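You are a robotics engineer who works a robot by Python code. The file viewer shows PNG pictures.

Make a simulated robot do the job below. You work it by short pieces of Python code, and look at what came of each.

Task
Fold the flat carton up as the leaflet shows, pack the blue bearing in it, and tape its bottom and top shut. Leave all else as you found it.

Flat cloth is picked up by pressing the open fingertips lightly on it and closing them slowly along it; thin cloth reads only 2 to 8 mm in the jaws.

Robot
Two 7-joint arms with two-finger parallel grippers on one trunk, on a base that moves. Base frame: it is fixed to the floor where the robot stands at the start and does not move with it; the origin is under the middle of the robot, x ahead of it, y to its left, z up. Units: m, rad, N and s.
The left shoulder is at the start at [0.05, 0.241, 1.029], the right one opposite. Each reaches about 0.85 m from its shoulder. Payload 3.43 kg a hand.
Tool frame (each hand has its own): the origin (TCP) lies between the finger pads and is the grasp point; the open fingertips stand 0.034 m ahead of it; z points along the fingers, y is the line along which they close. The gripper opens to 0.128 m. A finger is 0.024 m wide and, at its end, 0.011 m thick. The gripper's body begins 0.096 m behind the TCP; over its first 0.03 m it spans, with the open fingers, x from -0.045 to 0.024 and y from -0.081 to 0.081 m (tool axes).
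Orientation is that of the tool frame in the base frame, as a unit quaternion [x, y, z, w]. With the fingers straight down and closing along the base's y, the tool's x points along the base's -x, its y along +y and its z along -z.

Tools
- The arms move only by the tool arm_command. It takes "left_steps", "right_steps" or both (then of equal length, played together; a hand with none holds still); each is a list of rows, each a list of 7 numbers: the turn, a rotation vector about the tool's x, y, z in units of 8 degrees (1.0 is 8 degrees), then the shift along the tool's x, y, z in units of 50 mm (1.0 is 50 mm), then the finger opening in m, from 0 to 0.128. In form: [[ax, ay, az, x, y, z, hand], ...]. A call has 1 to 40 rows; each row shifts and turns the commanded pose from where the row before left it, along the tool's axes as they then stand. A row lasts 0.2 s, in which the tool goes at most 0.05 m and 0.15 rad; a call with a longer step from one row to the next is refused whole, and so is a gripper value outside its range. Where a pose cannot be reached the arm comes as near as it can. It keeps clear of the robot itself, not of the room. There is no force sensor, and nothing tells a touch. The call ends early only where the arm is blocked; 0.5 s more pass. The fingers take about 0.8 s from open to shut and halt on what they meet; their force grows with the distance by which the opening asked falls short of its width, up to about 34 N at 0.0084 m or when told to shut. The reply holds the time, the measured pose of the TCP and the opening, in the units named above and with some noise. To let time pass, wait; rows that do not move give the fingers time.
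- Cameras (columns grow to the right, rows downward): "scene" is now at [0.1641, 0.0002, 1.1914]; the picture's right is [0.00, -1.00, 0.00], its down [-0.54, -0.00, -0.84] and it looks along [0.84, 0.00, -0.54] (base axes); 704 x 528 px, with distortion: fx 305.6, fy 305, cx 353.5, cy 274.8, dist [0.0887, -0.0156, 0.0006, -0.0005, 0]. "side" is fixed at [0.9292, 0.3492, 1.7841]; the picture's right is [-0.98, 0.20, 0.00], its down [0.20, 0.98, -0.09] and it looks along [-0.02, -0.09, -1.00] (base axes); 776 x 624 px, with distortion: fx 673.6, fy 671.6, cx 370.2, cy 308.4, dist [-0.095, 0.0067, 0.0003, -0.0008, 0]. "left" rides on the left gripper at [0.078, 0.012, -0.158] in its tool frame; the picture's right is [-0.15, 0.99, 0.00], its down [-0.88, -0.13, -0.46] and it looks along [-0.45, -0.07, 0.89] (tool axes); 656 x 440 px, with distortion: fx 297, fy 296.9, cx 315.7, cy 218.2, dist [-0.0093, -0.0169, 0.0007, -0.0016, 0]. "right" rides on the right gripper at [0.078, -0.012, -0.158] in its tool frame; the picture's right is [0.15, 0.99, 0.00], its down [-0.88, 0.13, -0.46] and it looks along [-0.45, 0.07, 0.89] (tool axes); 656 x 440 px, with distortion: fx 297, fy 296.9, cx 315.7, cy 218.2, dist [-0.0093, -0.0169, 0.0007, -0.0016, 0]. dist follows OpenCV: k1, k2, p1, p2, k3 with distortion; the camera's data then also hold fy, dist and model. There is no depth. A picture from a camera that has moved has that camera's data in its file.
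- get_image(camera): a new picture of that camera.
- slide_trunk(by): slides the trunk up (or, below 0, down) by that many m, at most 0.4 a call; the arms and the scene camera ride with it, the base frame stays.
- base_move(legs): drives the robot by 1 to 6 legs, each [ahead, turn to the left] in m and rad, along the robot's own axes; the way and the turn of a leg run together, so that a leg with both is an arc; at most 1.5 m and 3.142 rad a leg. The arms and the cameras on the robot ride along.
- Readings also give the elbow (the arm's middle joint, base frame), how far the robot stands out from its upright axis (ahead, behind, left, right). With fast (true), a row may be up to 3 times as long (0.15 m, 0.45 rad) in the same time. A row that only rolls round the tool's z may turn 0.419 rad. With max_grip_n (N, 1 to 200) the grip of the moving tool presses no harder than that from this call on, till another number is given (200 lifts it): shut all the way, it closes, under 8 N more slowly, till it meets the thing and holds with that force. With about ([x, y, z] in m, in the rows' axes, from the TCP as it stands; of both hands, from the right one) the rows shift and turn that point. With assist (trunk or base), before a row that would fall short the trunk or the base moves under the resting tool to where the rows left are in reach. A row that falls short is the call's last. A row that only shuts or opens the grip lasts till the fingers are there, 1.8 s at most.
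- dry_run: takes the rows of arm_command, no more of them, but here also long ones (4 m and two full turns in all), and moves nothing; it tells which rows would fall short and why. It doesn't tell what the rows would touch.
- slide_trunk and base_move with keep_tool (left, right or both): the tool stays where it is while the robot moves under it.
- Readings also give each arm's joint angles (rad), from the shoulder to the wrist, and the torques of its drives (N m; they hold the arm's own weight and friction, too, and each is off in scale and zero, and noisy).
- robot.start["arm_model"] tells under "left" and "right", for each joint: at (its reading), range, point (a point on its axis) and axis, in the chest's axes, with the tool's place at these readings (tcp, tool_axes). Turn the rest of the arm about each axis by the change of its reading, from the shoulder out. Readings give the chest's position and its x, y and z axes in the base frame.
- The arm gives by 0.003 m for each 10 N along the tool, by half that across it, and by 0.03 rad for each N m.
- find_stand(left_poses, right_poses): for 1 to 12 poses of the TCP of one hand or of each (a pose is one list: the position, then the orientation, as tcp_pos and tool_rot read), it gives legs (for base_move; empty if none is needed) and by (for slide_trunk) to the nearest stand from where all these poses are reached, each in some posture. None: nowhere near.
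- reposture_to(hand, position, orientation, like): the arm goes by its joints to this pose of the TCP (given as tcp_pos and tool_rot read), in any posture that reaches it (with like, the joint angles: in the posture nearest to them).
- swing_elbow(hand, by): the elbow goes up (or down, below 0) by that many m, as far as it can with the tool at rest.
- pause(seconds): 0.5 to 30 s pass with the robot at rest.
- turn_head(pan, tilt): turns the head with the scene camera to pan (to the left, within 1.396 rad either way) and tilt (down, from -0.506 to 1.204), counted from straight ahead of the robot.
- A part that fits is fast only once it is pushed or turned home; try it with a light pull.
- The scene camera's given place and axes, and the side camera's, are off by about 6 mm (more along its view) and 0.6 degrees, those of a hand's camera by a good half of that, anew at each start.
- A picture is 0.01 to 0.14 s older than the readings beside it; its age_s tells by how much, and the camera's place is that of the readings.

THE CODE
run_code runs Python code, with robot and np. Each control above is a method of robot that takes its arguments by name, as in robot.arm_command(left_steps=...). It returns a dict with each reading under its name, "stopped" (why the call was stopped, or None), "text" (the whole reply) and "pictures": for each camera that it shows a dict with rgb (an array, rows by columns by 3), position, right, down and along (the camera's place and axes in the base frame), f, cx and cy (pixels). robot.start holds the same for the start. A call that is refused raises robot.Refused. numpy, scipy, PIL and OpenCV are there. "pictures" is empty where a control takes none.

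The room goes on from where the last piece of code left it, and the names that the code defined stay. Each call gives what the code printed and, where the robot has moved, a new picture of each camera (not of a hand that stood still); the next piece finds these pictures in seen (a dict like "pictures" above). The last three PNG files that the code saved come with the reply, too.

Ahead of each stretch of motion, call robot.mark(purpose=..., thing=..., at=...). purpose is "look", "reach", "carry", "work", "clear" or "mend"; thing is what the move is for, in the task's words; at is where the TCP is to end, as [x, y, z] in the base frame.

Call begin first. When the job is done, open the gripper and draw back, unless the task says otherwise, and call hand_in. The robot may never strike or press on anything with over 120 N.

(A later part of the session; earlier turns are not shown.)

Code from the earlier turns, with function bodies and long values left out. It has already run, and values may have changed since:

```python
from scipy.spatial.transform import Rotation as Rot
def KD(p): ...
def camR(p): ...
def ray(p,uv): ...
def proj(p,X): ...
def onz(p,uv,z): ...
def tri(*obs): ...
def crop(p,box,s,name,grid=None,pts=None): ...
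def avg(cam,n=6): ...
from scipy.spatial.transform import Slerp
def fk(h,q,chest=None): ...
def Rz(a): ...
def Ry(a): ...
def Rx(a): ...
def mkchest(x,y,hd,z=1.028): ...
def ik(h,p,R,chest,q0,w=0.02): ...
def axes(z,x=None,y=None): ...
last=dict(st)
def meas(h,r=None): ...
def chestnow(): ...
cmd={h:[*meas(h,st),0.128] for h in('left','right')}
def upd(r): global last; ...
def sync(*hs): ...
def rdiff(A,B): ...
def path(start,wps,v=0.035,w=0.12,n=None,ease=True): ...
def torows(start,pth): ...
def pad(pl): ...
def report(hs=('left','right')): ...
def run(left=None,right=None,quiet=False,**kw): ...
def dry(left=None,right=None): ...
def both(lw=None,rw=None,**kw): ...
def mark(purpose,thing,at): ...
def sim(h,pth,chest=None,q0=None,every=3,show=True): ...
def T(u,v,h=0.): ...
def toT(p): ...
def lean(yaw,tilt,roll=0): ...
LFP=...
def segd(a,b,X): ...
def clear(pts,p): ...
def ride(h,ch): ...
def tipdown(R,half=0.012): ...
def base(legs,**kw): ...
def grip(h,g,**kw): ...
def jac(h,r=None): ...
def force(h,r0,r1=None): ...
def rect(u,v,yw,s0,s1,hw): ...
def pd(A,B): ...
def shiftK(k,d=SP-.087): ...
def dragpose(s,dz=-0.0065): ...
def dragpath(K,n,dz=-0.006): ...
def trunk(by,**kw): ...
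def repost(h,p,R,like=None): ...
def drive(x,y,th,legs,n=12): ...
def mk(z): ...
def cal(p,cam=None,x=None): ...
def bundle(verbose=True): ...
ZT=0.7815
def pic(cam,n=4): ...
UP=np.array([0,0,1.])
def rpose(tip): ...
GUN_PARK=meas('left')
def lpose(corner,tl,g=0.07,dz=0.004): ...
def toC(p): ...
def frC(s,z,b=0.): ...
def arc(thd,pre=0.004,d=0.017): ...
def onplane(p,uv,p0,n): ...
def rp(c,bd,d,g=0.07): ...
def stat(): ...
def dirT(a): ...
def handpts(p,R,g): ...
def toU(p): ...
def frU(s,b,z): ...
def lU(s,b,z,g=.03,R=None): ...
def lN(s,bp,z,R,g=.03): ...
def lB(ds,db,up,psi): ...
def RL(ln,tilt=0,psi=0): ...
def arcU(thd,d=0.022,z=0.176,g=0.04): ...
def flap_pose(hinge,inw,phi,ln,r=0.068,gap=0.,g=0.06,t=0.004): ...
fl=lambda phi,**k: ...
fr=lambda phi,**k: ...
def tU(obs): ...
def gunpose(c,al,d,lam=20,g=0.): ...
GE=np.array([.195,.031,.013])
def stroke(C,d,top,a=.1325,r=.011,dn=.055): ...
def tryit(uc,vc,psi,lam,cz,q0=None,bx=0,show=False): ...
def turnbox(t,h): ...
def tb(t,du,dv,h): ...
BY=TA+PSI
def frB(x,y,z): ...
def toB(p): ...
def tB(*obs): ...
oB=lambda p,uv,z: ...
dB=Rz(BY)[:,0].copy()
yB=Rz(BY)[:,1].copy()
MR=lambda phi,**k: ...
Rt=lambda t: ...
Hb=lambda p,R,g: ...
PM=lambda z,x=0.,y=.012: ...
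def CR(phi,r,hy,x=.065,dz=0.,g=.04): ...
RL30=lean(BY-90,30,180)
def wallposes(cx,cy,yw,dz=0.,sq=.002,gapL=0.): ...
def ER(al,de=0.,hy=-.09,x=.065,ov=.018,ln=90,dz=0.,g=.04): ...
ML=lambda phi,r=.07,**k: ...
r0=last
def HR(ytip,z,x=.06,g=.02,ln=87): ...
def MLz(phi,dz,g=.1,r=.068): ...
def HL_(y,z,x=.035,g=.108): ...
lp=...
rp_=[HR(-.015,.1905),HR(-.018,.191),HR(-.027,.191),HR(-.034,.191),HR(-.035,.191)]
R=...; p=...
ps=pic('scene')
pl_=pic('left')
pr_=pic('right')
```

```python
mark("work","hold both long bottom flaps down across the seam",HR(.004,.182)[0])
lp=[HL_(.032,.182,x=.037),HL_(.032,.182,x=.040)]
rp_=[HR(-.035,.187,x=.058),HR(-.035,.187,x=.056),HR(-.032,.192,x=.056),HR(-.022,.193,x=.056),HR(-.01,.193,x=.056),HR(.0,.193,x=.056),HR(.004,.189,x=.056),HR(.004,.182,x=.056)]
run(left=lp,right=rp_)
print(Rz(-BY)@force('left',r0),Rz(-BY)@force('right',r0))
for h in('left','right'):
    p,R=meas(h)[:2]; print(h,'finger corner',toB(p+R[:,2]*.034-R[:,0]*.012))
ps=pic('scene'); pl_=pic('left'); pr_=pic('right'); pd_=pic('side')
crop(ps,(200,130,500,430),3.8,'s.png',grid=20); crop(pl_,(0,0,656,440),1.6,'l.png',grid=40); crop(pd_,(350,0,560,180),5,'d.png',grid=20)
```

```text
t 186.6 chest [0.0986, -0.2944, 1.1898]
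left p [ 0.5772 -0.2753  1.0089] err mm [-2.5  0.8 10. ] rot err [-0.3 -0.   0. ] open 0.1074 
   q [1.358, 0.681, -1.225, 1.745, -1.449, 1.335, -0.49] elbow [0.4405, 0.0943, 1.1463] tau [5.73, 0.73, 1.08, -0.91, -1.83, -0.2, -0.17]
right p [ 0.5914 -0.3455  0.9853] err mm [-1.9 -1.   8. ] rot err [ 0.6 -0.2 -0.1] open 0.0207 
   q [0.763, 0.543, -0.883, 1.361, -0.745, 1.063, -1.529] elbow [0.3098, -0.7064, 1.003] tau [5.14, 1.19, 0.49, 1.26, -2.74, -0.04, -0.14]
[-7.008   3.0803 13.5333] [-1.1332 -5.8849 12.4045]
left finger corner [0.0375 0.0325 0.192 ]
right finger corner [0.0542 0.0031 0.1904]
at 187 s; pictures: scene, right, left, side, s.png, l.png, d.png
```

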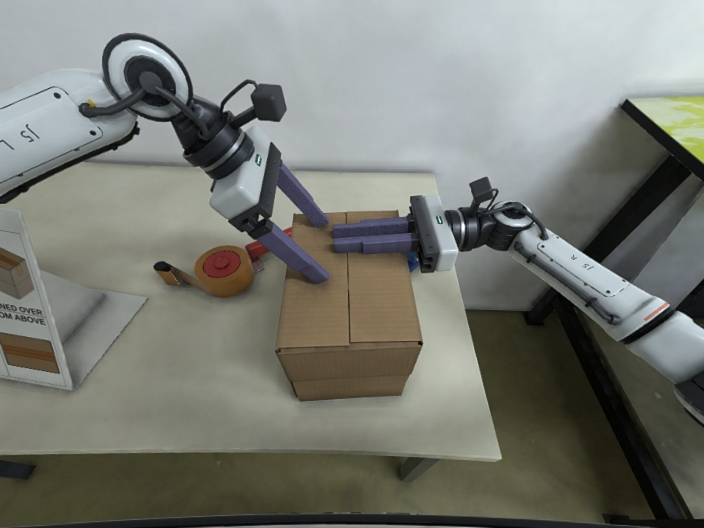

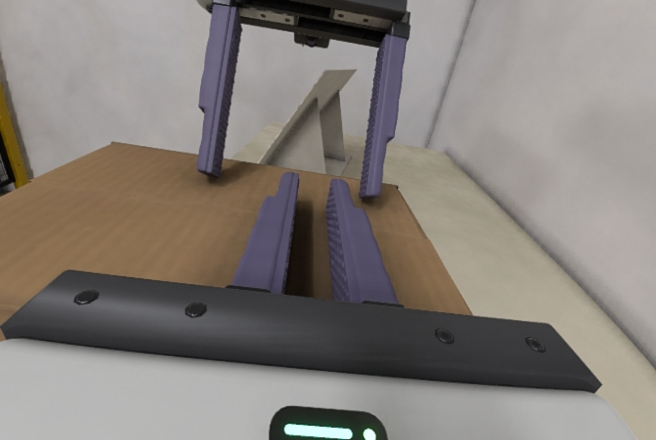

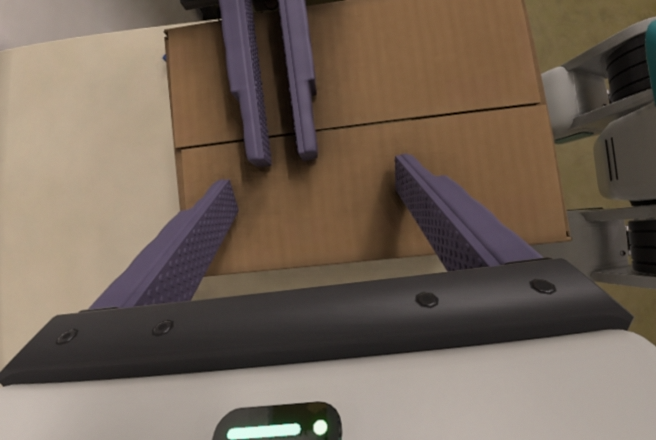

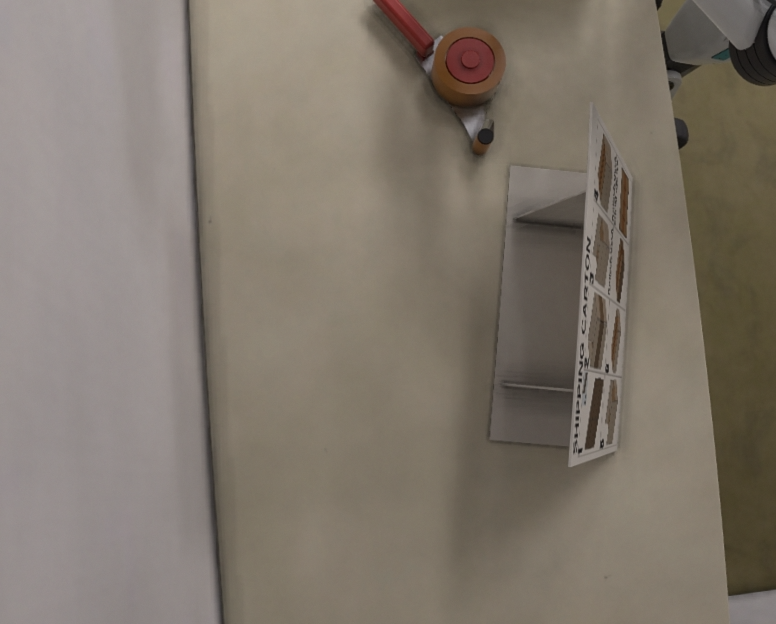

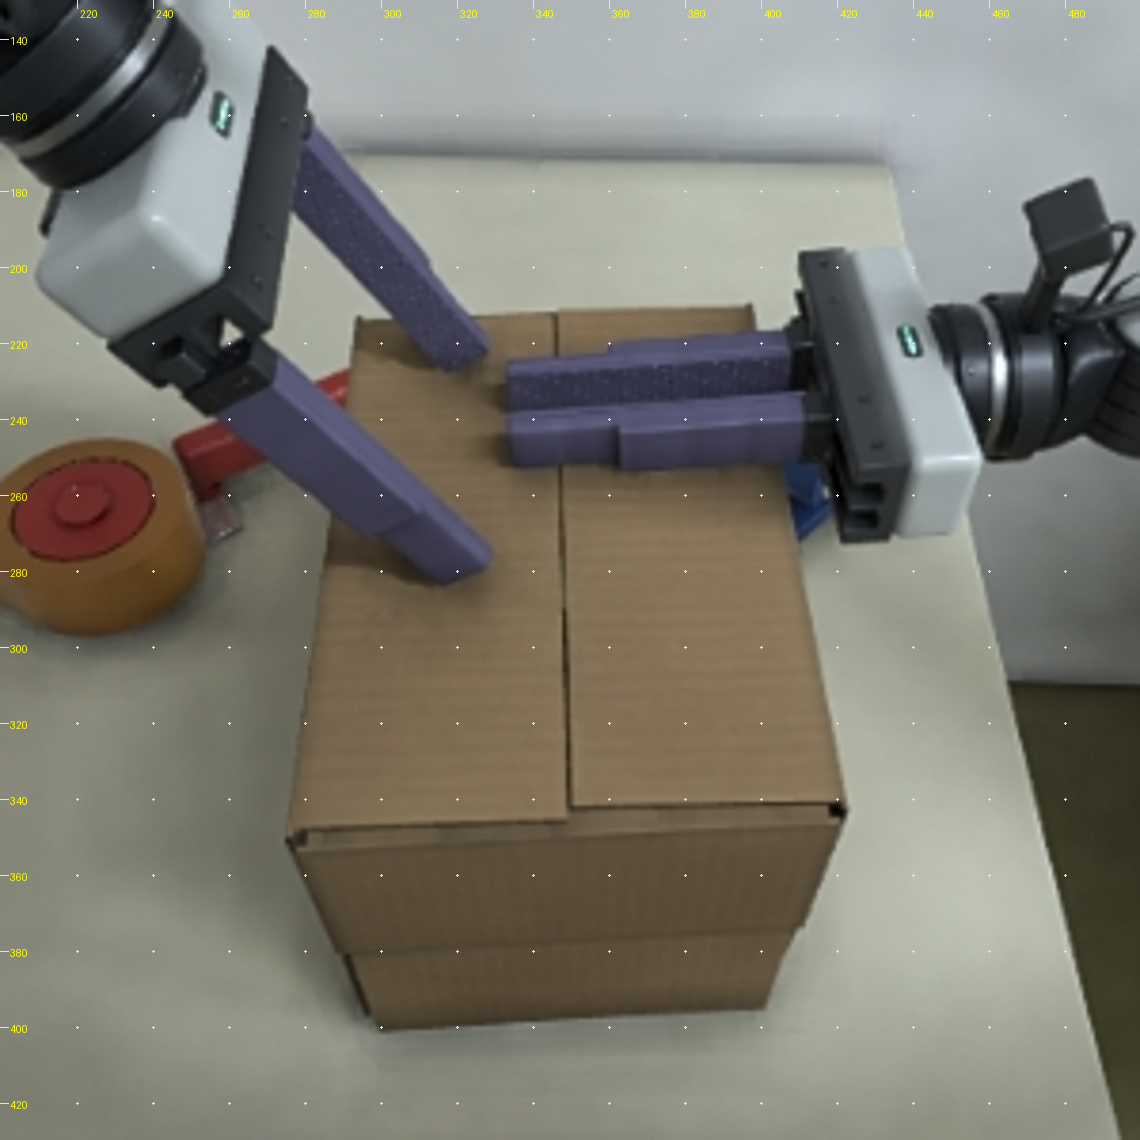

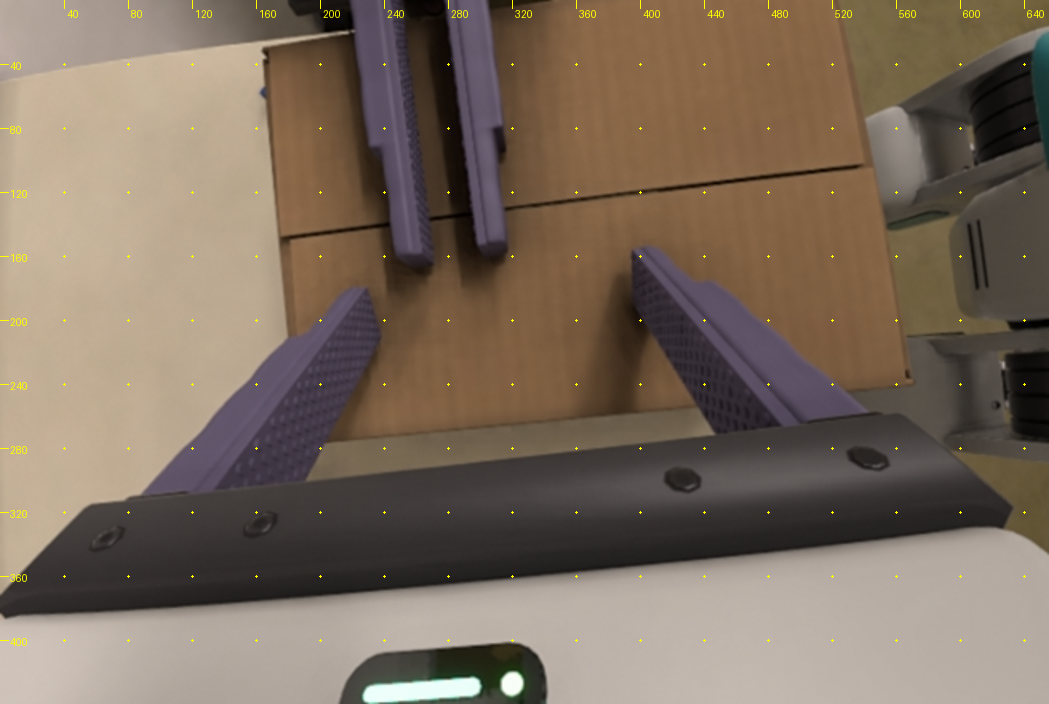

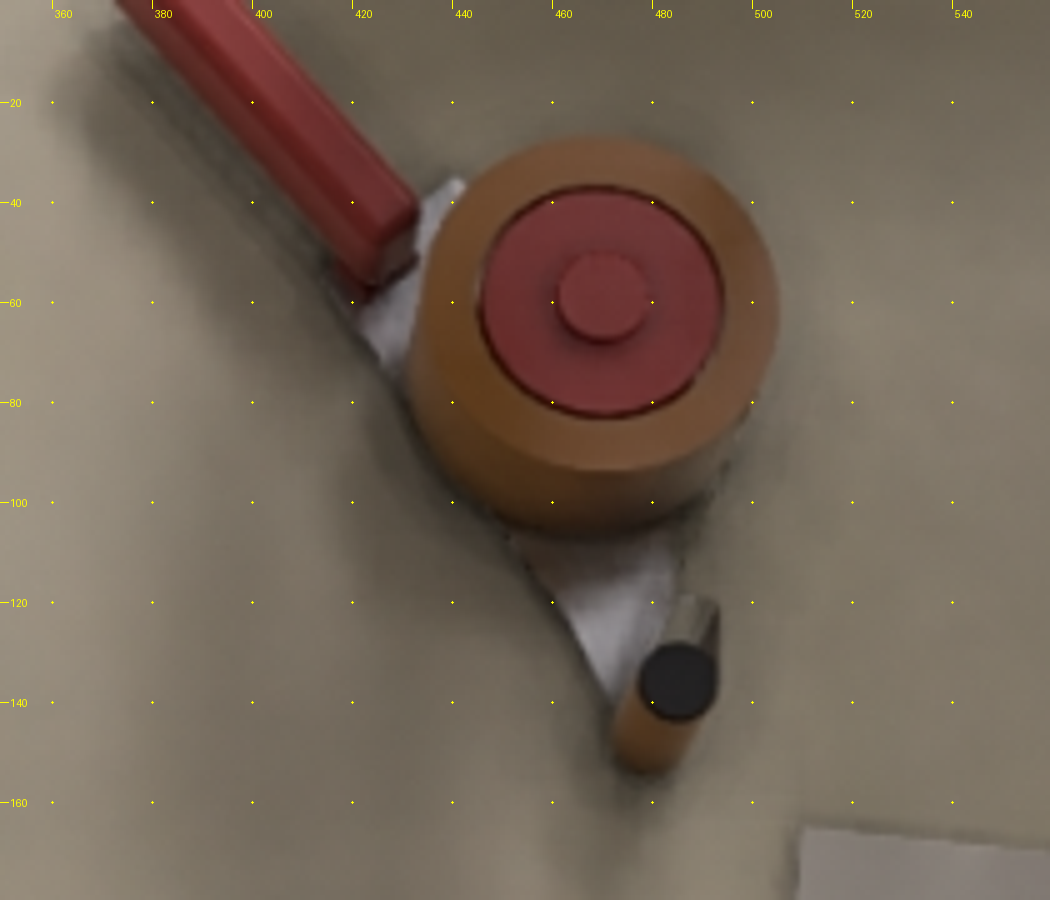

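```python
ywG=np.degrees(np.arctan2(GUN_PARK[1][1,2],GUN_PARK[1][0,2])); print(ywG)
RG30=lean(ywG,30,180); pG30=GUN_PARK[0].copy()
p0=cmd['left'][0]
lw=[[p0+UP*.035+yB*.012,None,None],[frB(.11,.13,.262),lean(BY-78,30,180),.07],[pG30-RG30[:,2]*.13,RG30,.048],[pG30-RG30[:,2]*.07,RG30,.048]]
lp=path(cmd['left'],lw,v=.035)
BOXP=np.array([frB(x,y-.015,z) for x in np.linspace(-.135,.135,12) for y in np.linspace(-.093,.093,9) for z in(.195,)]+[frB(x,.078,z) for x in np.linspace(-.135,.135,12) for z in np.linspace(0,.19,9)])
print([round(pd(handpts(*x),BOXP),3) for x in lp])
o=sim('left',lp+[[pG30,RG30,0]],every=4); print([clear(x[1],x[1][6]) for x in o][::3])
assert dry(left=lp+[[pG30,RG30,.048]])
mark("reach","handle of the tape gun",pG30)
run(left=lp)
ps=pic('scene'); pl_=pic('left'); pr_=pic('right')
pts=[proj(pl_,pG30+UP*.012+Rz(ywG)@np.array([a,b,0])) for a in(-.025,0,.05,.1) for b in(-.011,.011)]
crop(ps,(100,100,520,430),2.8,'s.png',grid=20); crop(pl_,(0,0,656,440),1.8,'l.png',grid=40,pts=pts)
p,R=meas('right')[:2]; print('finger corner',toB(p+R[:,2]*.034-R[:,0]*.012))
```

```text
-62.10635438420185
[np.float64(0.006), np.float64(0.023), np.float64(0.026), np.float64(0.029), np.float64(0.042), np.float64(0.049), np.float64(0.062), np.float64(0.085), np.float64(0.105), np.float64(0.119), np.float64(0.119), np.float64(0.108), np.float64(0.102)]
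0 [ 1.37  0.68 -1.22  1.74 -1.44  1.35 -0.49] err 0.000 0.00 elbow [0.44 0.1  1.15] wrist [ 0.58 -0.16  1.22]
4 [ 1.42  0.78 -1.17  1.56 -1.4   1.42 -0.56] err 0.000 0.00 elbow [0.42 0.12 1.16] wrist [ 0.63 -0.08  1.25]
8 [ 1.31  0.88 -1.19  1.35 -1.46  1.28 -0.66] err 0.000 0.00 elbow [0.4  0.15 1.14] wrist [0.67 0.01 1.18]
12 [ 1.19  0.76 -1.24  1.19 -1.52  1.11 -0.68] err 0.000 0.00 elbow [0.41 0.12 1.11] wrist [ 0.69 -0.    1.09]
13 [ 1.13  0.6  -1.26  0.99 -1.54  1.01 -0.76] err 0.000 0.00 elbow [0.43 0.08 1.08] wrist [ 0.7  -0.03  1.03]
[np.float64(0.196), np.float64(0.201), np.float64(0.176), np.float64(0.111), np.float64(0.081)]
dry 14 rows: every row is in reach
t 190.7 chest [0.0995, -0.2935, 1.1901]
left p [ 0.7413 -0.1087  0.8866] err mm [-0.  -0.7  0.4] rot err [0.2 0.  0.2] open 0.0487 
   q [1.176, 0.759, -1.213, 1.201, -1.548, 1.117, -0.67] elbow [0.4135, 0.1193, 1.1058] tau [10.09, 3.3, 5.6, 0.66, 0.27, -0.51, -0.06]
Traceback (most recent call last):
  File "code102", line 15, in <module>
    crop(ps,(100,100,520,430),2.8,'s.png',grid=20); crop(pl_,(0,0,656,440),1.8,'l.png',grid=40,pts=pts)
                                                    ~~~~^^^^^^^^^^^^^^^^^^^^^^^^^^^^^^^^^^^^^^^^^^^^^^^
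  File "code2", line 37, in crop
    X=(q[0]+.5-box[0])*s;Y=(q[1]+.5-box[1])*s; d.ellipse([X-3,Y-3,X+3,Y+3],outline=(0,255,0))
                            ~^^^
IndexError: index 1 is out of bounds for axis 0 with size 1
at 191 s; pictures: scene, left, side, s.png
```

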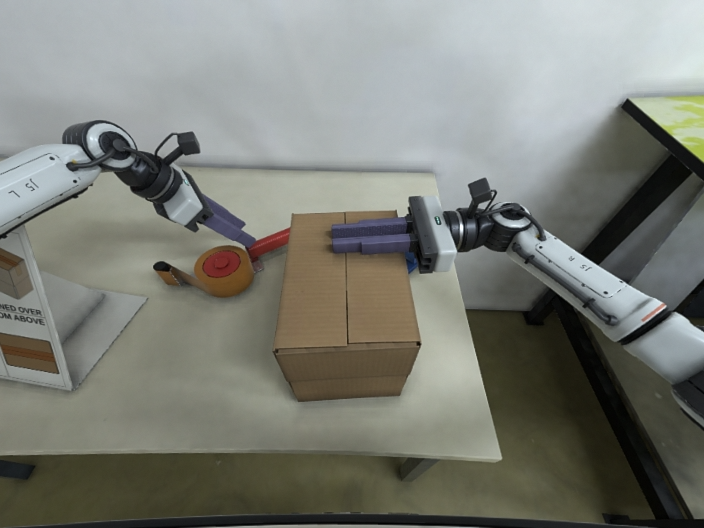

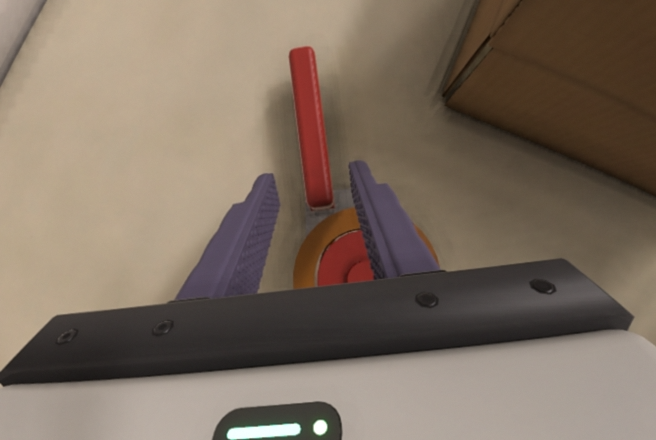

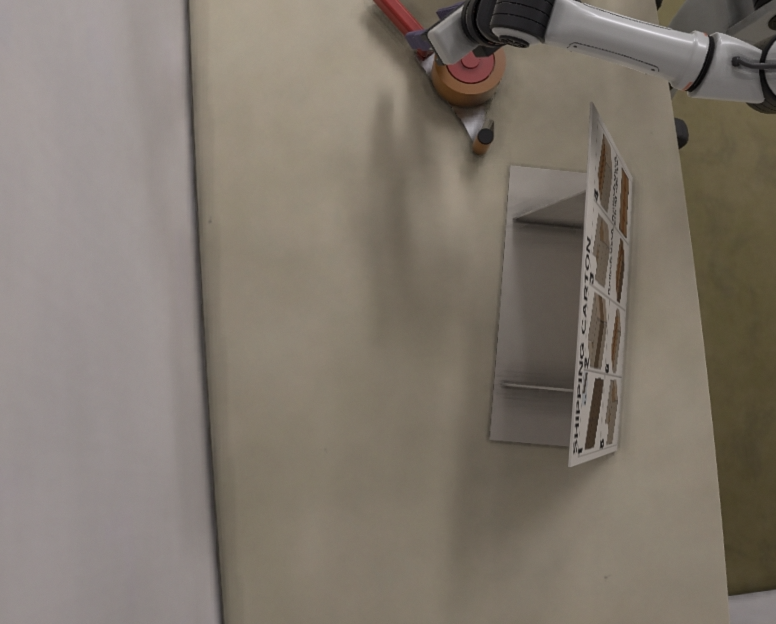

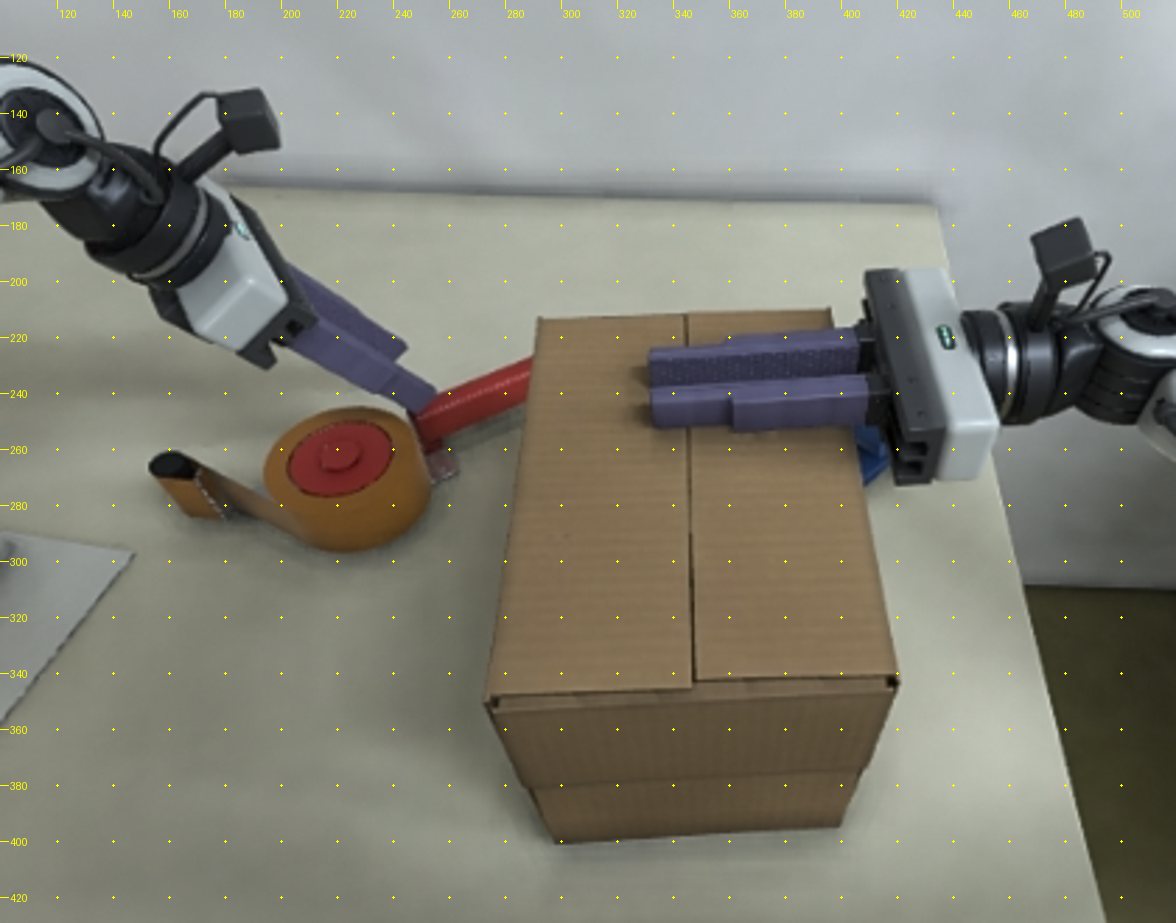

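```python
e1w=Rz(ywG)[:,0]; e2w=RG30[:,1]
for uv in[(290,52),(314,49),(307,206),(333,203)]:
    q_=onz(pl_,uv,ZT+.05)-pG30; print(uv,np.round([q_@e1w,q_@e2w],4))
# carton frame from the pictures
print('seam near',oB(ps,(346.8,343),.192),'far',oB(ps,(344.8,212),.192))
print('near wall top L,R',oB(ps,(273,351),.191),oB(ps,(420.5,343),.191))
print('near wall top mid',oB(ps,(347,349.5),.188), 'hinge low',oB(ps,(284,381),.093),oB(ps,(408,373.5),.093))
print('far L,R',oB(ps,(292,213),.193),oB(ps,(396,209.5),.193))
print('bottom',oB(ps,(298,400.5),.002),oB(ps,(399.5,395),.002))
crop(ps,(140,235,280,310),8,'s.png',grid=10); crop(ps,(260,320,440,410),6,'s2.png',grid=10)
```

```text
(290, 52) [ 0.0948 -0.0068]
(314, 49) [0.0939 0.0123]
(307, 206) [-0.0283 -0.009 ]
(333, 203) [-0.0287  0.0111]
seam near [-0.122  -0.0074  0.192 ] far [ 0.1305 -0.0147  0.192 ]
near wall top L,R [-0.1266  0.0838  0.191 ] [-0.1262 -0.1002  0.191 ]
near wall top mid [-0.1288 -0.0073  0.188 ] hinge low [-0.1283  0.0866  0.093 ] [-0.1277 -0.0978  0.093 ]
far L,R [0.1309 0.0778 0.193 ] [ 0.131  -0.1059  0.193 ]
bottom [-0.1293  0.0782  0.002 ] [-0.1302 -0.0953  0.002 ]
at 191 s; pictures: s.png, s2.png
```

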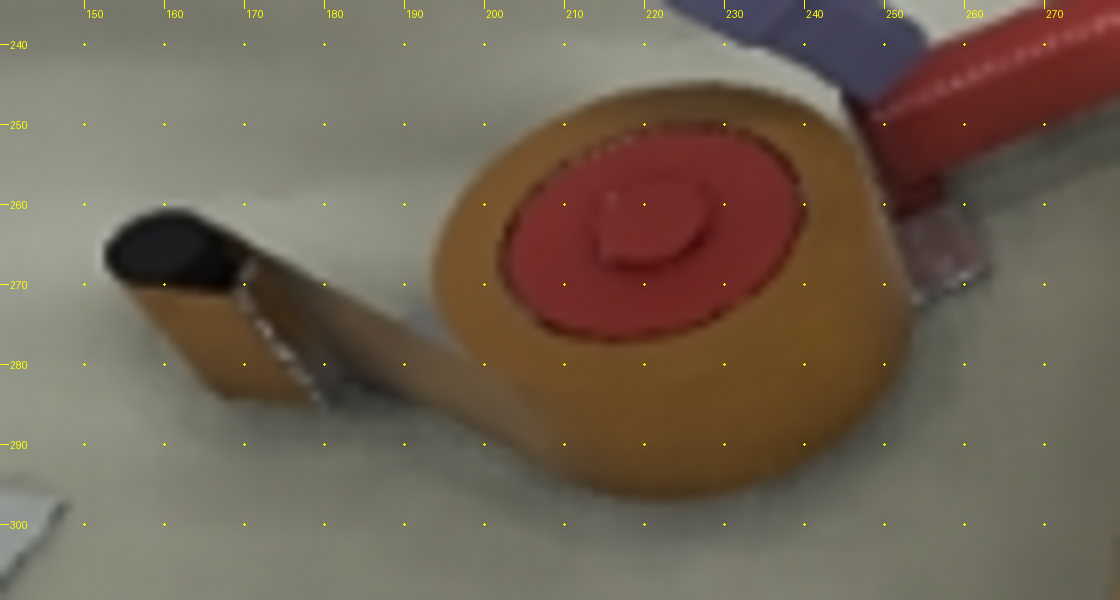

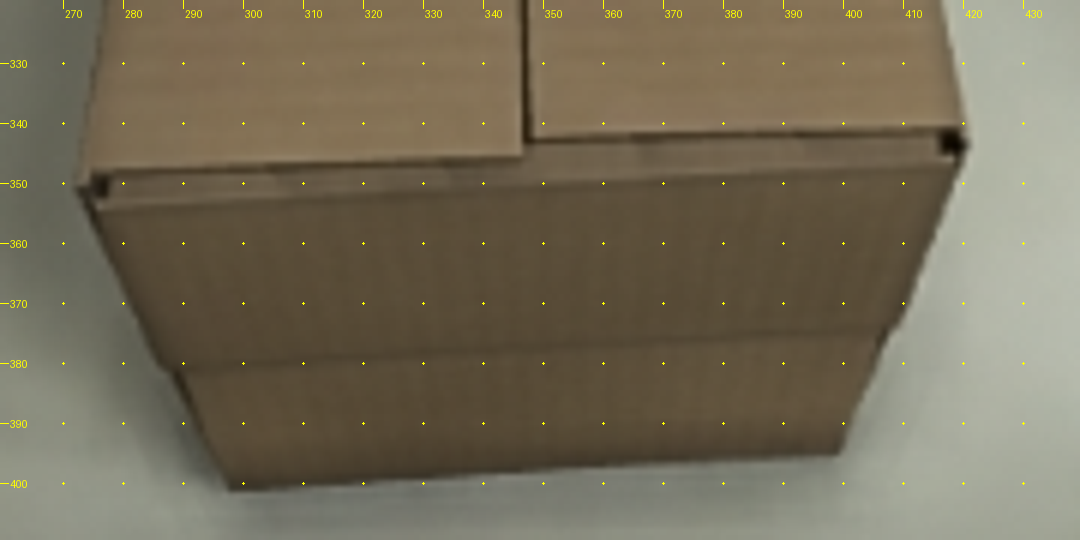

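```python
p,R=meas('right')[:2]; cn=p+R[:,2]*.034-R[:,0]*.012
print('right corner',toB(cn), proj(ps,cn-dB*.021), 'seen at about (332,252)')
C2=frB(.003,-.011,0); Y2=BY-1.65; d2=Rz(Y2)[:,0]; y2=Rz(Y2)[:,1]; TOP=.192; AH=.132; RR=.011
P2=lambda x,z,y=0.: C2+d2*x+y2*y+UP*z
gp=lambda x,z,al,y=0.: gunpose(P2(x,z,y),al,d2,30)
# gun outline in its own frame (e1,e2,e3 from the tape's middle)
GO=[[RR*np.cos(a),RR*np.sin(a),w] for a in np.linspace(0,6.28,7) for w in(-.026,.03)]+[[.011,.025,w] for w in(-.026,.03)]+[[.105+.054*np.cos(a),.059+.054*np.sin(a),w] for a in np.linspace(0,6.28,13) for w in(-.026,.03)]+[[e,b,w] for e in(.17,.2,.25,.3) for b in(.02,.042) for w in(-.02,.02)]+[[.18,.075,.03]]
GO=np.array(GO); l=np.radians(30)
Eg=np.array([[np.cos(l),0,np.sin(l)],[0,1,0],[-np.sin(l),0,np.cos(l)]])   # rows: e1,e2,e3 in the tool frame
GT=(GO-np.array([GE[0],GE[1],-GE[2]]))@Eg
gunpts=lambda p,R,g=0: p+GT@R.T
print(np.round(toT(gunpts(pG30,RG30)[:14].mean(0)),3))
BOXP=np.array([P2(x,.192,y) for x in np.linspace(-.132,.132,23) for y in np.linspace(-.093,.093,15)]+[P2(x,z,s*.093) for x in np.linspace(-.132,.132,23) for z in np.linspace(0,.19,15) for s in(-1,1)]+[P2(s*.132,z,y) for y in np.linspace(-.093,.093,15) for z in np.linspace(0,.19,15) for s in(-1,1)])
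pS,RS,_=gp(-AH-RR-.025,TOP-.05,90)
print('turn',np.degrees(np.linalg.norm(rdiff(RG30,RS))), toT(pS))
sl=Slerp([0,1],Rot.from_matrix([RG30,RS])); Rt=lambda t: sl(t).as_matrix()
lw=[[pG30+UP*.05,RG30,0],[T(.39,-.10,.20),Rt(.08),0],[T(.32,-.13,.34),Rt(.35),0],[T(.2,-.2,.41),Rt(.65),0],[T(.07,-.28,.42),Rt(.92),0],[pS+UP*.035,RS,0],[pS,RS,0]]
lp=path([pG30,RG30,0],lw,v=.035,w=.11)
HRp=handpts(*cmd['right'])
o=sim('left',lp,q0=ik('left',pG30,RG30,chestnow(),last['left_joint angles'])[0],show=False); ch=chestnow()
for (p,R,g),(q,pts) in zip(lp,o):
    G_=gunpts(p,R); H=handpts(p,R,.022); Gc=(np.vstack([G_,H])-ch[0])@ch[1]
    print(np.round(toT(p),2),np.round(q,2),'box %.3f %.3f lf %.3f %.3f rh %.2f xmin %.2f'%(pd(G_,BOXP),pd(H,BOXP),pd(G_,LFP),clear(pts,p),pd(G_,HRp),Gc[:,0].min()))
```

```text
right corner [0.0544 0.0064 0.1913] [[333.8928 253.1237]] seen at about (332,252)
[0.322 0.086 0.029]
turn 94.22371284491612 [ 0.0145 -0.2993  0.337 ]
[ 0.41 -0.09  0.06] [ 1.13  0.61 -1.23  1.02 -1.57  1.04 -0.73] box 0.099 0.087 lf 0.168 0.088 rh 0.23 xmin 0.51
[ 0.41 -0.09  0.09] [ 1.18  0.64 -1.23  1.08 -1.57  1.08 -0.69] box 0.099 0.087 lf 0.153 0.092 rh 0.21 xmin 0.51
[ 0.41 -0.09  0.12] [ 1.21  0.67 -1.21  1.13 -1.54  1.13 -0.67] box 0.098 0.092 lf 0.139 0.098 rh 0.20 xmin 0.51
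[ 0.4  -0.09  0.15] [ 1.24  0.71 -1.18  1.19 -1.5   1.16 -0.65] box 0.092 0.090 lf 0.124 0.109 rh 0.19 xmin 0.50
[ 0.39 -0.1   0.19] [ 1.27  0.75 -1.15  1.25 -1.47  1.19 -0.62] box 0.086 0.081 lf 0.109 0.123 rh 0.18 xmin 0.49
[ 0.38 -0.1   0.22] [ 1.27  0.79 -1.1   1.31 -1.4   1.2  -0.63] box 0.077 0.072 lf 0.098 0.134 rh 0.16 xmin 0.48
[ 0.37 -0.11  0.25] [ 1.26  0.84 -1.04  1.37 -1.32  1.2  -0.64] box 0.075 0.074 lf 0.090 0.145 rh 0.15 xmin 0.47
[ 0.36 -0.11  0.29] [ 1.25  0.89 -0.99  1.44 -1.24  1.19 -0.64] box 0.083 0.085 lf 0.083 0.157 rh 0.15 xmin 0.45
[ 0.34 -0.12  0.32] [ 1.22  0.93 -0.93  1.51 -1.16  1.16 -0.65] box 0.100 0.107 lf 0.081 0.168 rh 0.15 xmin 0.44
[ 0.32 -0.13  0.34] [ 1.18  0.98 -0.87  1.59 -1.07  1.12 -0.66] box 0.112 0.128 lf 0.088 0.176 rh 0.15 xmin 0.42
[ 0.3  -0.14  0.36] [ 1.11  1.03 -0.81  1.68 -0.98  1.05 -0.68] box 0.117 0.146 lf 0.104 0.181 rh 0.16 xmin 0.40
[ 0.27 -0.16  0.38] [ 1.04  1.07 -0.75  1.78 -0.89  0.96 -0.71] box 0.115 0.165 lf 0.129 0.187 rh 0.16 xmin 0.38
[ 0.24 -0.17  0.4 ] [ 0.94  1.11 -0.69  1.9  -0.79  0.87 -0.76] box 0.106 0.183 lf 0.159 0.193 rh 0.16 xmin 0.35
[ 0.22 -0.19  0.41] [ 0.82  1.13 -0.61  2.01 -0.7   0.77 -0.83] box 0.091 0.198 lf 0.193 0.198 rh 0.15 xmin 0.33
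[ 0.19 -0.21  0.41] [ 0.68  1.13 -0.52  2.11 -0.62  0.68 -0.93] box 0.063 0.197 lf 0.228 0.203 rh 0.13 xmin 0.30
[ 0.16 -0.23  0.42] [ 0.54  1.09 -0.45  2.22 -0.57  0.6  -1.02] box 0.031 0.180 lf 0.267 0.214 rh 0.12 xmin 0.28
[ 0.13 -0.25  0.42] [ 0.41  1.03 -0.4   2.31 -0.56  0.53 -1.11] box 0.015 0.166 lf 0.308 0.231 rh 0.11 xmin 0.25
[ 0.1  -0.27  0.42] [ 0.31  0.94 -0.39  2.39 -0.57  0.49 -1.2 ] box 0.016 0.154 lf 0.349 0.247 rh 0.12 xmin 0.23
[ 0.07 -0.28  0.42] [ 0.2   0.84 -0.39  2.45 -0.59  0.48 -1.3 ] box 0.018 0.139 lf 0.385 0.260 rh 0.14 xmin 0.21
[ 0.04 -0.29  0.41] [ 0.06  0.76 -0.42  2.48 -0.61  0.52 -1.44] box 0.012 0.114 lf 0.414 0.276 rh 0.15 xmin 0.18
[ 0.02 -0.3   0.38] [-0.11  0.68 -0.44  2.47 -0.63  0.62 -1.6 ] box 0.026 0.077 lf 0.434 0.294 rh 0.16 xmin 0.16
[ 0.01 -0.3   0.35] [-0.17  0.64 -0.44  2.4  -0.62  0.72 -1.69] box 0.026 0.053 lf 0.435 0.292 rh 0.16 xmin 0.16
[ 0.01 -0.3   0.34] [-0.2   0.63 -0.44  2.37 -0.62  0.76 -1.73] box 0.027 0.042 lf 0.434 0.290 rh 0.16 xmin 0.16
at 191 s; pictures: none, as the robot has not moved
```

```python
def campose(h,p,R,like):
    "a picture dict for hand h at pose (p,R), from a calibrated picture of the present pose"
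    p0,R0=meas(h)[:2]; Q=R@R0.T; d=dict(like); d['position']=p+Q@(np.array(like['position'])-p0)
    for k in('right','down','along'): d[k]=Q@np.array(like[k])
    return d
pr_=pic('right')
pe,Re,_=MR(0,gap=.012); c_=campose('right',pe,Re,pr_)
ch=(np.array([.1024,-.2938,1.1933]),chestnow()[1])
for uv in[(18,68),(28,90),(35,115),(37,140),(20,170),(30,205),(45,222),(50,250)]:
    o_,d_=ray(c_,uv); oc=ch[1].T@(o_-ch[0]); dc=ch[1].T@d_
    print(uv,[np.round(oc+dc*(yy-oc[1])/dc[1],3).tolist() for yy in(-.08,0)])
print(robot.start['text'])
```

```text
(18, 68) [[0.314, -0.08, -0.098], [0.232, 0.0, -0.113]]
(28, 90) [[0.318, -0.08, -0.111], [0.236, 0.0, -0.131]]
(35, 115) [[0.318, -0.08, -0.127], [0.237, 0.0, -0.154]]
(37, 140) [[0.314, -0.08, -0.144], [0.231, 0.0, -0.179]]
(20, 170) [[0.293, -0.08, -0.17], [0.201, 0.0, -0.215]]
(30, 205) [[0.291, -0.08, -0.2], [0.198, 0.0, -0.258]]
(45, 222) [[0.299, -0.08, -0.214], [0.21, 0.0, -0.278]]
(50, 250) [[0.295, -0.08, -0.242], [0.203, 0.0, -0.319]]
t: 0.0
left_tcp_pos: [0.4183, 0.1391, 1.0061]
left_tool_rot: [0.0, 1.0, 0.0, 0.0]
left_opening: 0.1281
left_joint angles: [1.925, 0.569, -1.339, 1.676, 1.936, -1.944, 1.213]
left_joint torques: [8.88, 0.37, 5.37, -1.42, -0.01, 0.03, -0.05]
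left_elbow: [0.3027, 0.3938, 1.1261]
right_tcp_pos: [0.2893, -0.0973, 0.989]
right_tool_rot: [0.001, 1.0, 0.0, -0.001]
right_opening: 0.128
right_joint angles: [1.918, 0.531, -1.21, 2.089, -1.023, 1.857, -1.445]
right_joint torques: [7.47, -0.67, 6.6, -2.27, 0.07, -0.07, -0.08]
right_elbow: [0.31, -0.3804, 1.1296]
trunk travel left (down, up): [-0.2, 0.201]
robot x, y, heading: [-0.0024, -0.0015, -0.001]
stands out: [0.463, 0.28, 0.458, 0.448]
chest position: [-0.0002, 0.0003, 1.0279]
chest axes: [[1.0, 0.0, 0.0], [0.0, 1.0, 0.0], [0.0, 0.0, 1.0]]
head pan, tilt: [0.002, 0.574]
at 191 s; pictures: none, as the robot has not moved
```

```python
pG30=pG30+e2w*.001
run(left=path(cmd['left'],[[pG30,RG30,.04]],v=.025),quiet=True)
grip('left',0.)
pGrip,RGrip=meas('left')[:2]; print(pGrip-pG30)
pS,RS,_=gp(-AH-RR-.018,TOP-.05,86)
sl=Slerp([0,1],Rot.from_matrix([RG30,RS])); Rt=lambda t: sl(t).as_matrix()
lw=[[pG30+UP*.05,RG30,0],[T(.39,-.10,.20),Rt(.08),0],[T(.33,-.135,.35),Rt(.35),0],[T(.25,-.2,.43),Rt(.65),0]]
lp=path(cmd['left'],lw,v=.035,w=.11)
print([round(pd(gunpts(*x),BOXP),2) for x in lp],[round(pd(gunpts(*x),LFP),2) for x in lp])
assert dry(left=lp)
mark("carry","tape gun, to the near end wall of the carton",pS)
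run(left=lp)
ps=pic('scene'); pr_=pic('right'); pl_=pic('left')
G_=gunpts(*meas('left')[:2])
crop(ps,(100,0,520,430),2.6,'s.png',grid=20,pts=proj(ps,G_)); crop(pr_,(0,0,656,440),1.8,'r.png',grid=40,pts=proj(pr_,G_))
```

```text
t 193.0 chest [0.0994, -0.2934, 1.1901]
left p [ 0.7577 -0.1398  0.8256] err mm [ 0.9 -0.4  0. ] rot err [ 0.1 -0.1  0. ] open 0.0217 
   q [1.115, 0.602, -1.234, 1.004, -1.569, 1.019, -0.75] elbow [0.4291, 0.0779, 1.0796] tau [10.61, 2.68, 5.83, 1.16, 0.38, -0.34, -0.05]
[ 0.0009 -0.0004  0.    ]
[np.float64(0.1), np.float64(0.1), np.float64(0.1), np.float64(0.09), np.float64(0.09), np.float64(0.08), np.float64(0.07), np.float64(0.08), np.float64(0.1), np.float64(0.11), np.float64(0.12), np.float64(0.12), np.float64(0.12), np.float64(0.11), np.float64(0.09), np.float64(0.08)] [np.float64(0.17), np.float64(0.15), np.float64(0.14), np.float64(0.13), np.float64(0.11), np.float64(0.1), np.float64(0.09), np.float64(0.08), np.float64(0.08), np.float64(0.09), np.float64(0.1), np.float64(0.12), np.float64(0.14), np.float64(0.17), np.float64(0.2), np.float64(0.21)]
dry 16 rows: every row is in reach
t 196.7 chest [0.1008, -0.2935, 1.1914]
left p [ 0.5891 -0.2284  1.2099] err mm [ 0.1  0.4 -1.6] rot err [-0.  -0.1 -0.3] open 0.0218 
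   q [0.922, 1.005, -0.648, 1.878, -0.73, 0.803, -0.782] elbow [0.3474, 0.1784, 1.0996] tau [8.76, 4.49, 7.88, 0.95, 1.55, -1.11, 0.06]
at 197 s; pictures: scene, left, side, s.png, r.png
```

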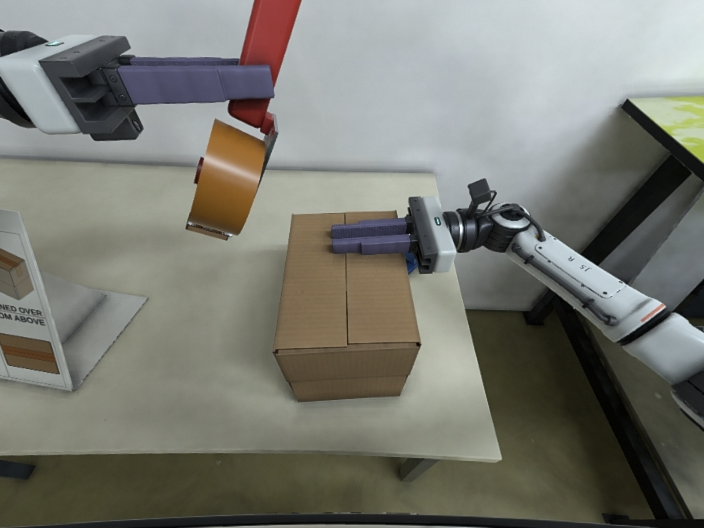

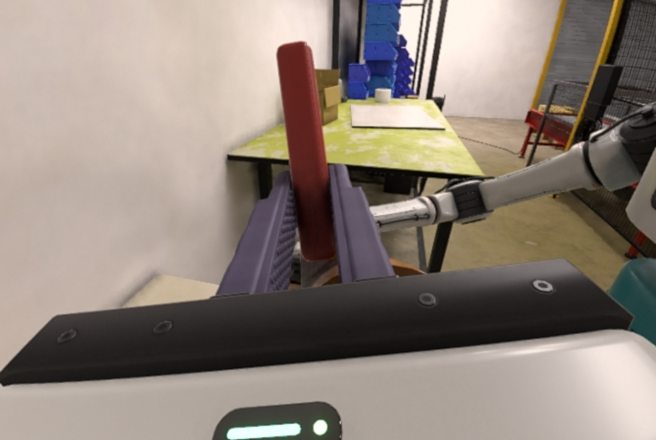

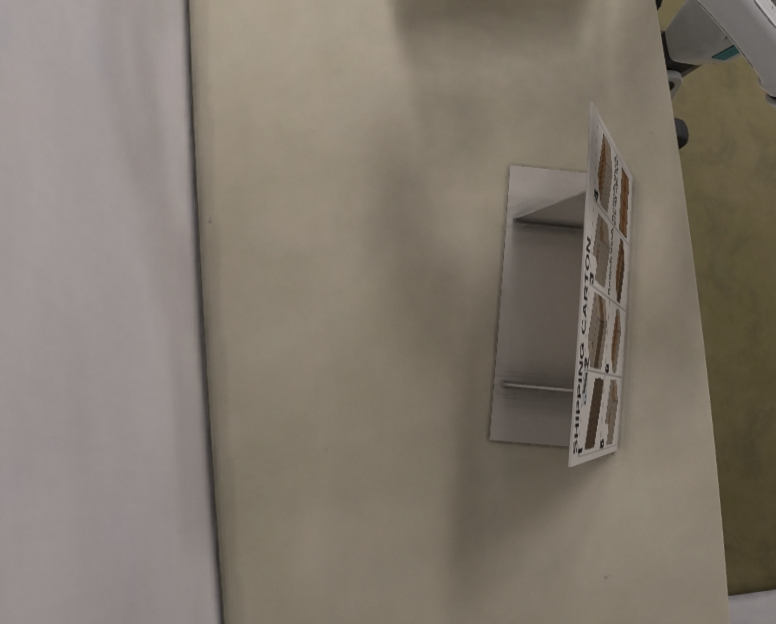

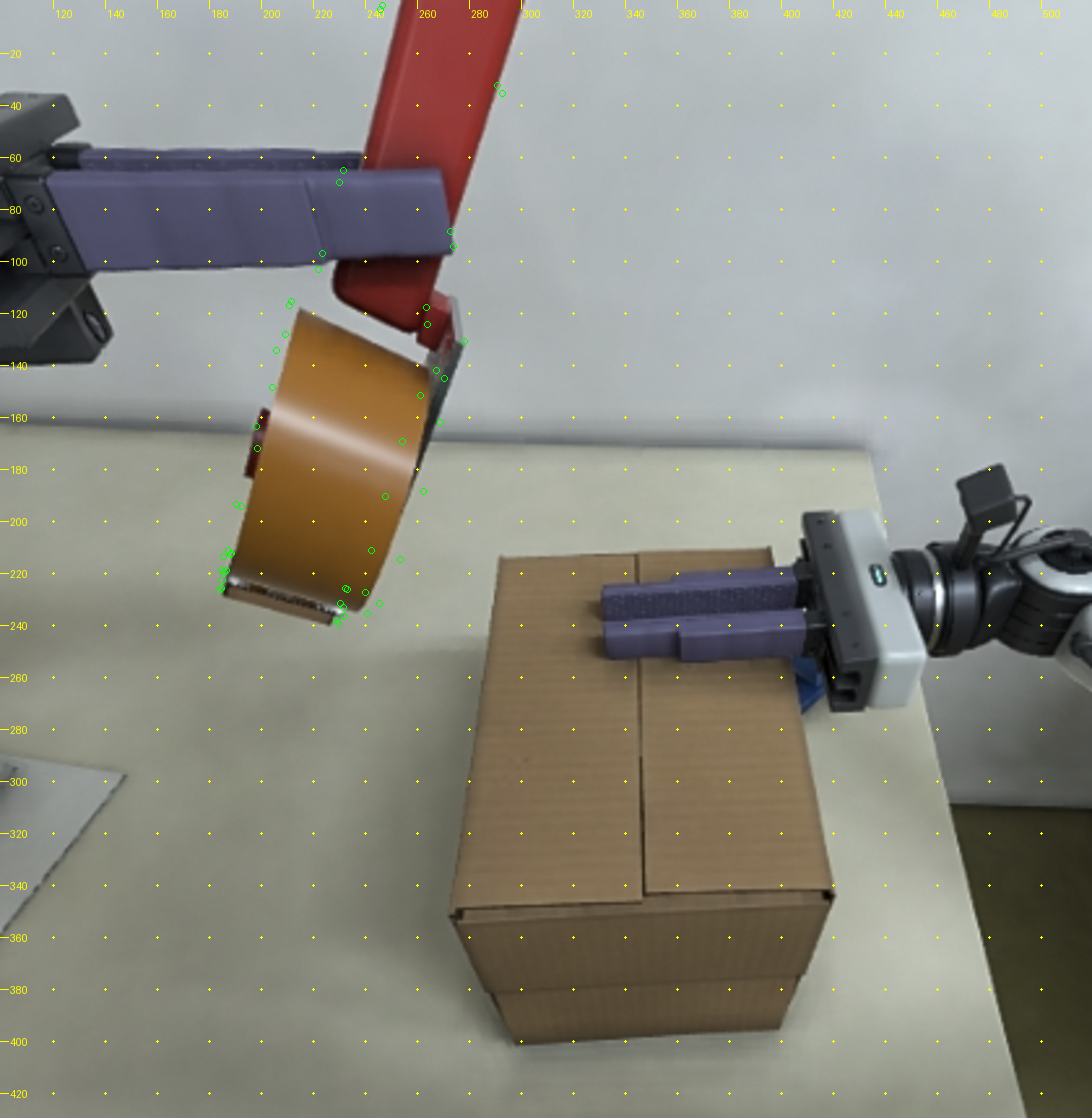

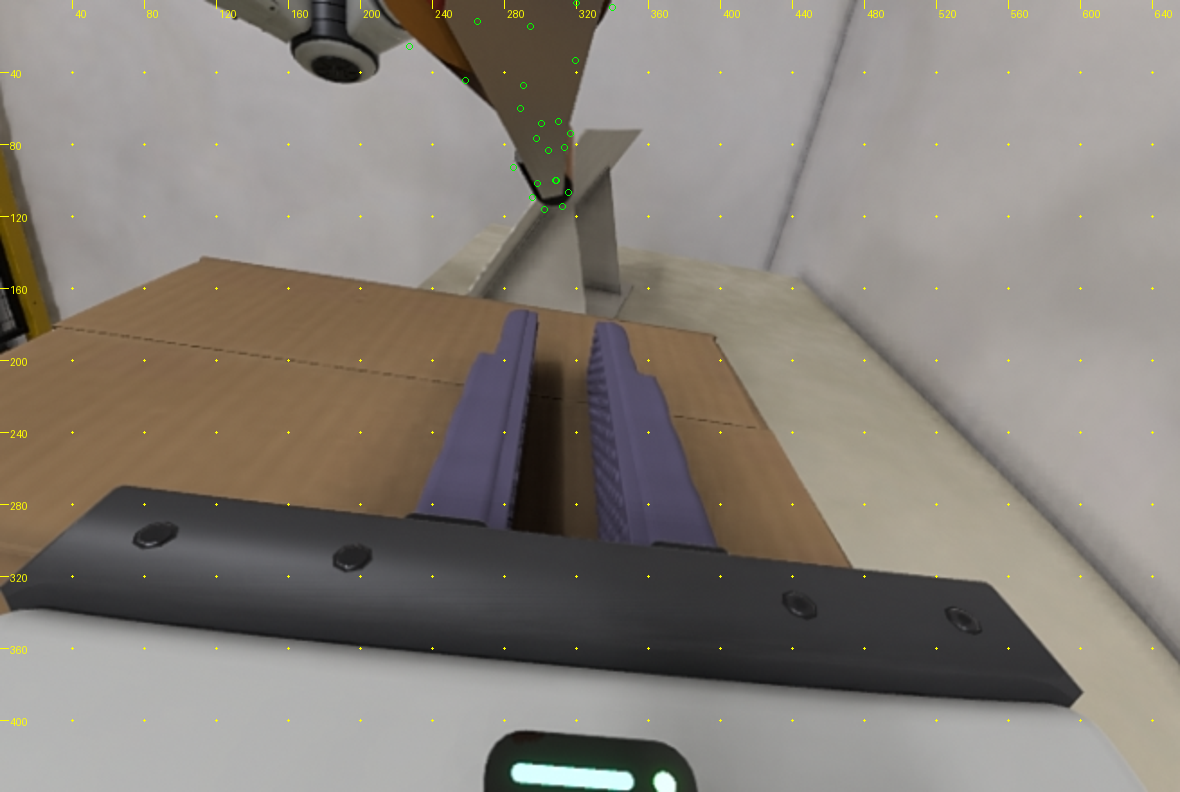

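```python
rb=last; cr_old=[x.copy() if hasattr(x,'copy') else x for x in cmd['right']]; cl_old=list(cmd['left'])
print('before',toB(meas('right')[0]),toB(cr_old[0]),last['right_joint torques'])
r=base([[-.055,0]],keep_tool='right')
print(r['text'])
print('after',toB(meas('right')[0]),toB(meas('left')[0]),toB(cl_old[0]))
print('force change',Rz(-BY)@force('right',rb))
```

```text
before [ 0.0546 -0.0271  0.2044] [ 0.056  -0.0293  0.1958] [5.15, 3.64, 1.1, 0.04, -3.15, -0.34, -0.11]
base [0.0462, -0.2918, -0.093] T [-0.2811 -0.3282] hd 1.6 stopped None chest [0.045, -0.2879, 1.1911]
t: 198.3
left_tcp_pos: [0.5334, -0.2236, 1.2098]
left_tool_rot: [0.572, -0.433, 0.488, 0.497]
left_opening: 0.0218
left_joint angles: [0.923, 1.005, -0.649, 1.878, -0.733, 0.803, -0.778]
left_joint torques: [8.16, 3.97, 8.06, 0.75, 1.66, -1.08, 0.03]
left_elbow: [0.2877, 0.1881, 1.0985]
right_tcp_pos: [0.5925, -0.3416, 0.986]
right_tool_rot: [0.514, 0.502, 0.499, -0.484]
right_opening: 0.0203
right_joint angles: [0.892, 0.394, -0.88, 1.023, -0.738, 1.211, -1.6]
right_joint torques: [5.81, 1.66, -0.03, 1.19, -3.06, 0.08, -0.11]
right_elbow: [0.2981, -0.6605, 1.0173]
trunk travel left (down, up): [-0.363, 0.038]
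robot x, y, heading: [0.0462, -0.2918, -0.093]
stands out: [0.623, 0.28, 0.57, 0.419]
chest position: [0.045, -0.2879, 1.1911]
chest axes: [[0.9958, -0.0917, 0.0011], [0.0917, 0.9958, 0.0001], [-0.0011, 0.0001, 1.0]]
head pan, tilt: [-0.002, 0.901]
after [ 0.0551 -0.0265  0.2045] [-0.008   0.0895  0.4283] [0.0477 0.0862 0.43  ]
force change [ 1.6295 -3.2424 -0.6384]
at 198 s; pictures: scene, left, side
```

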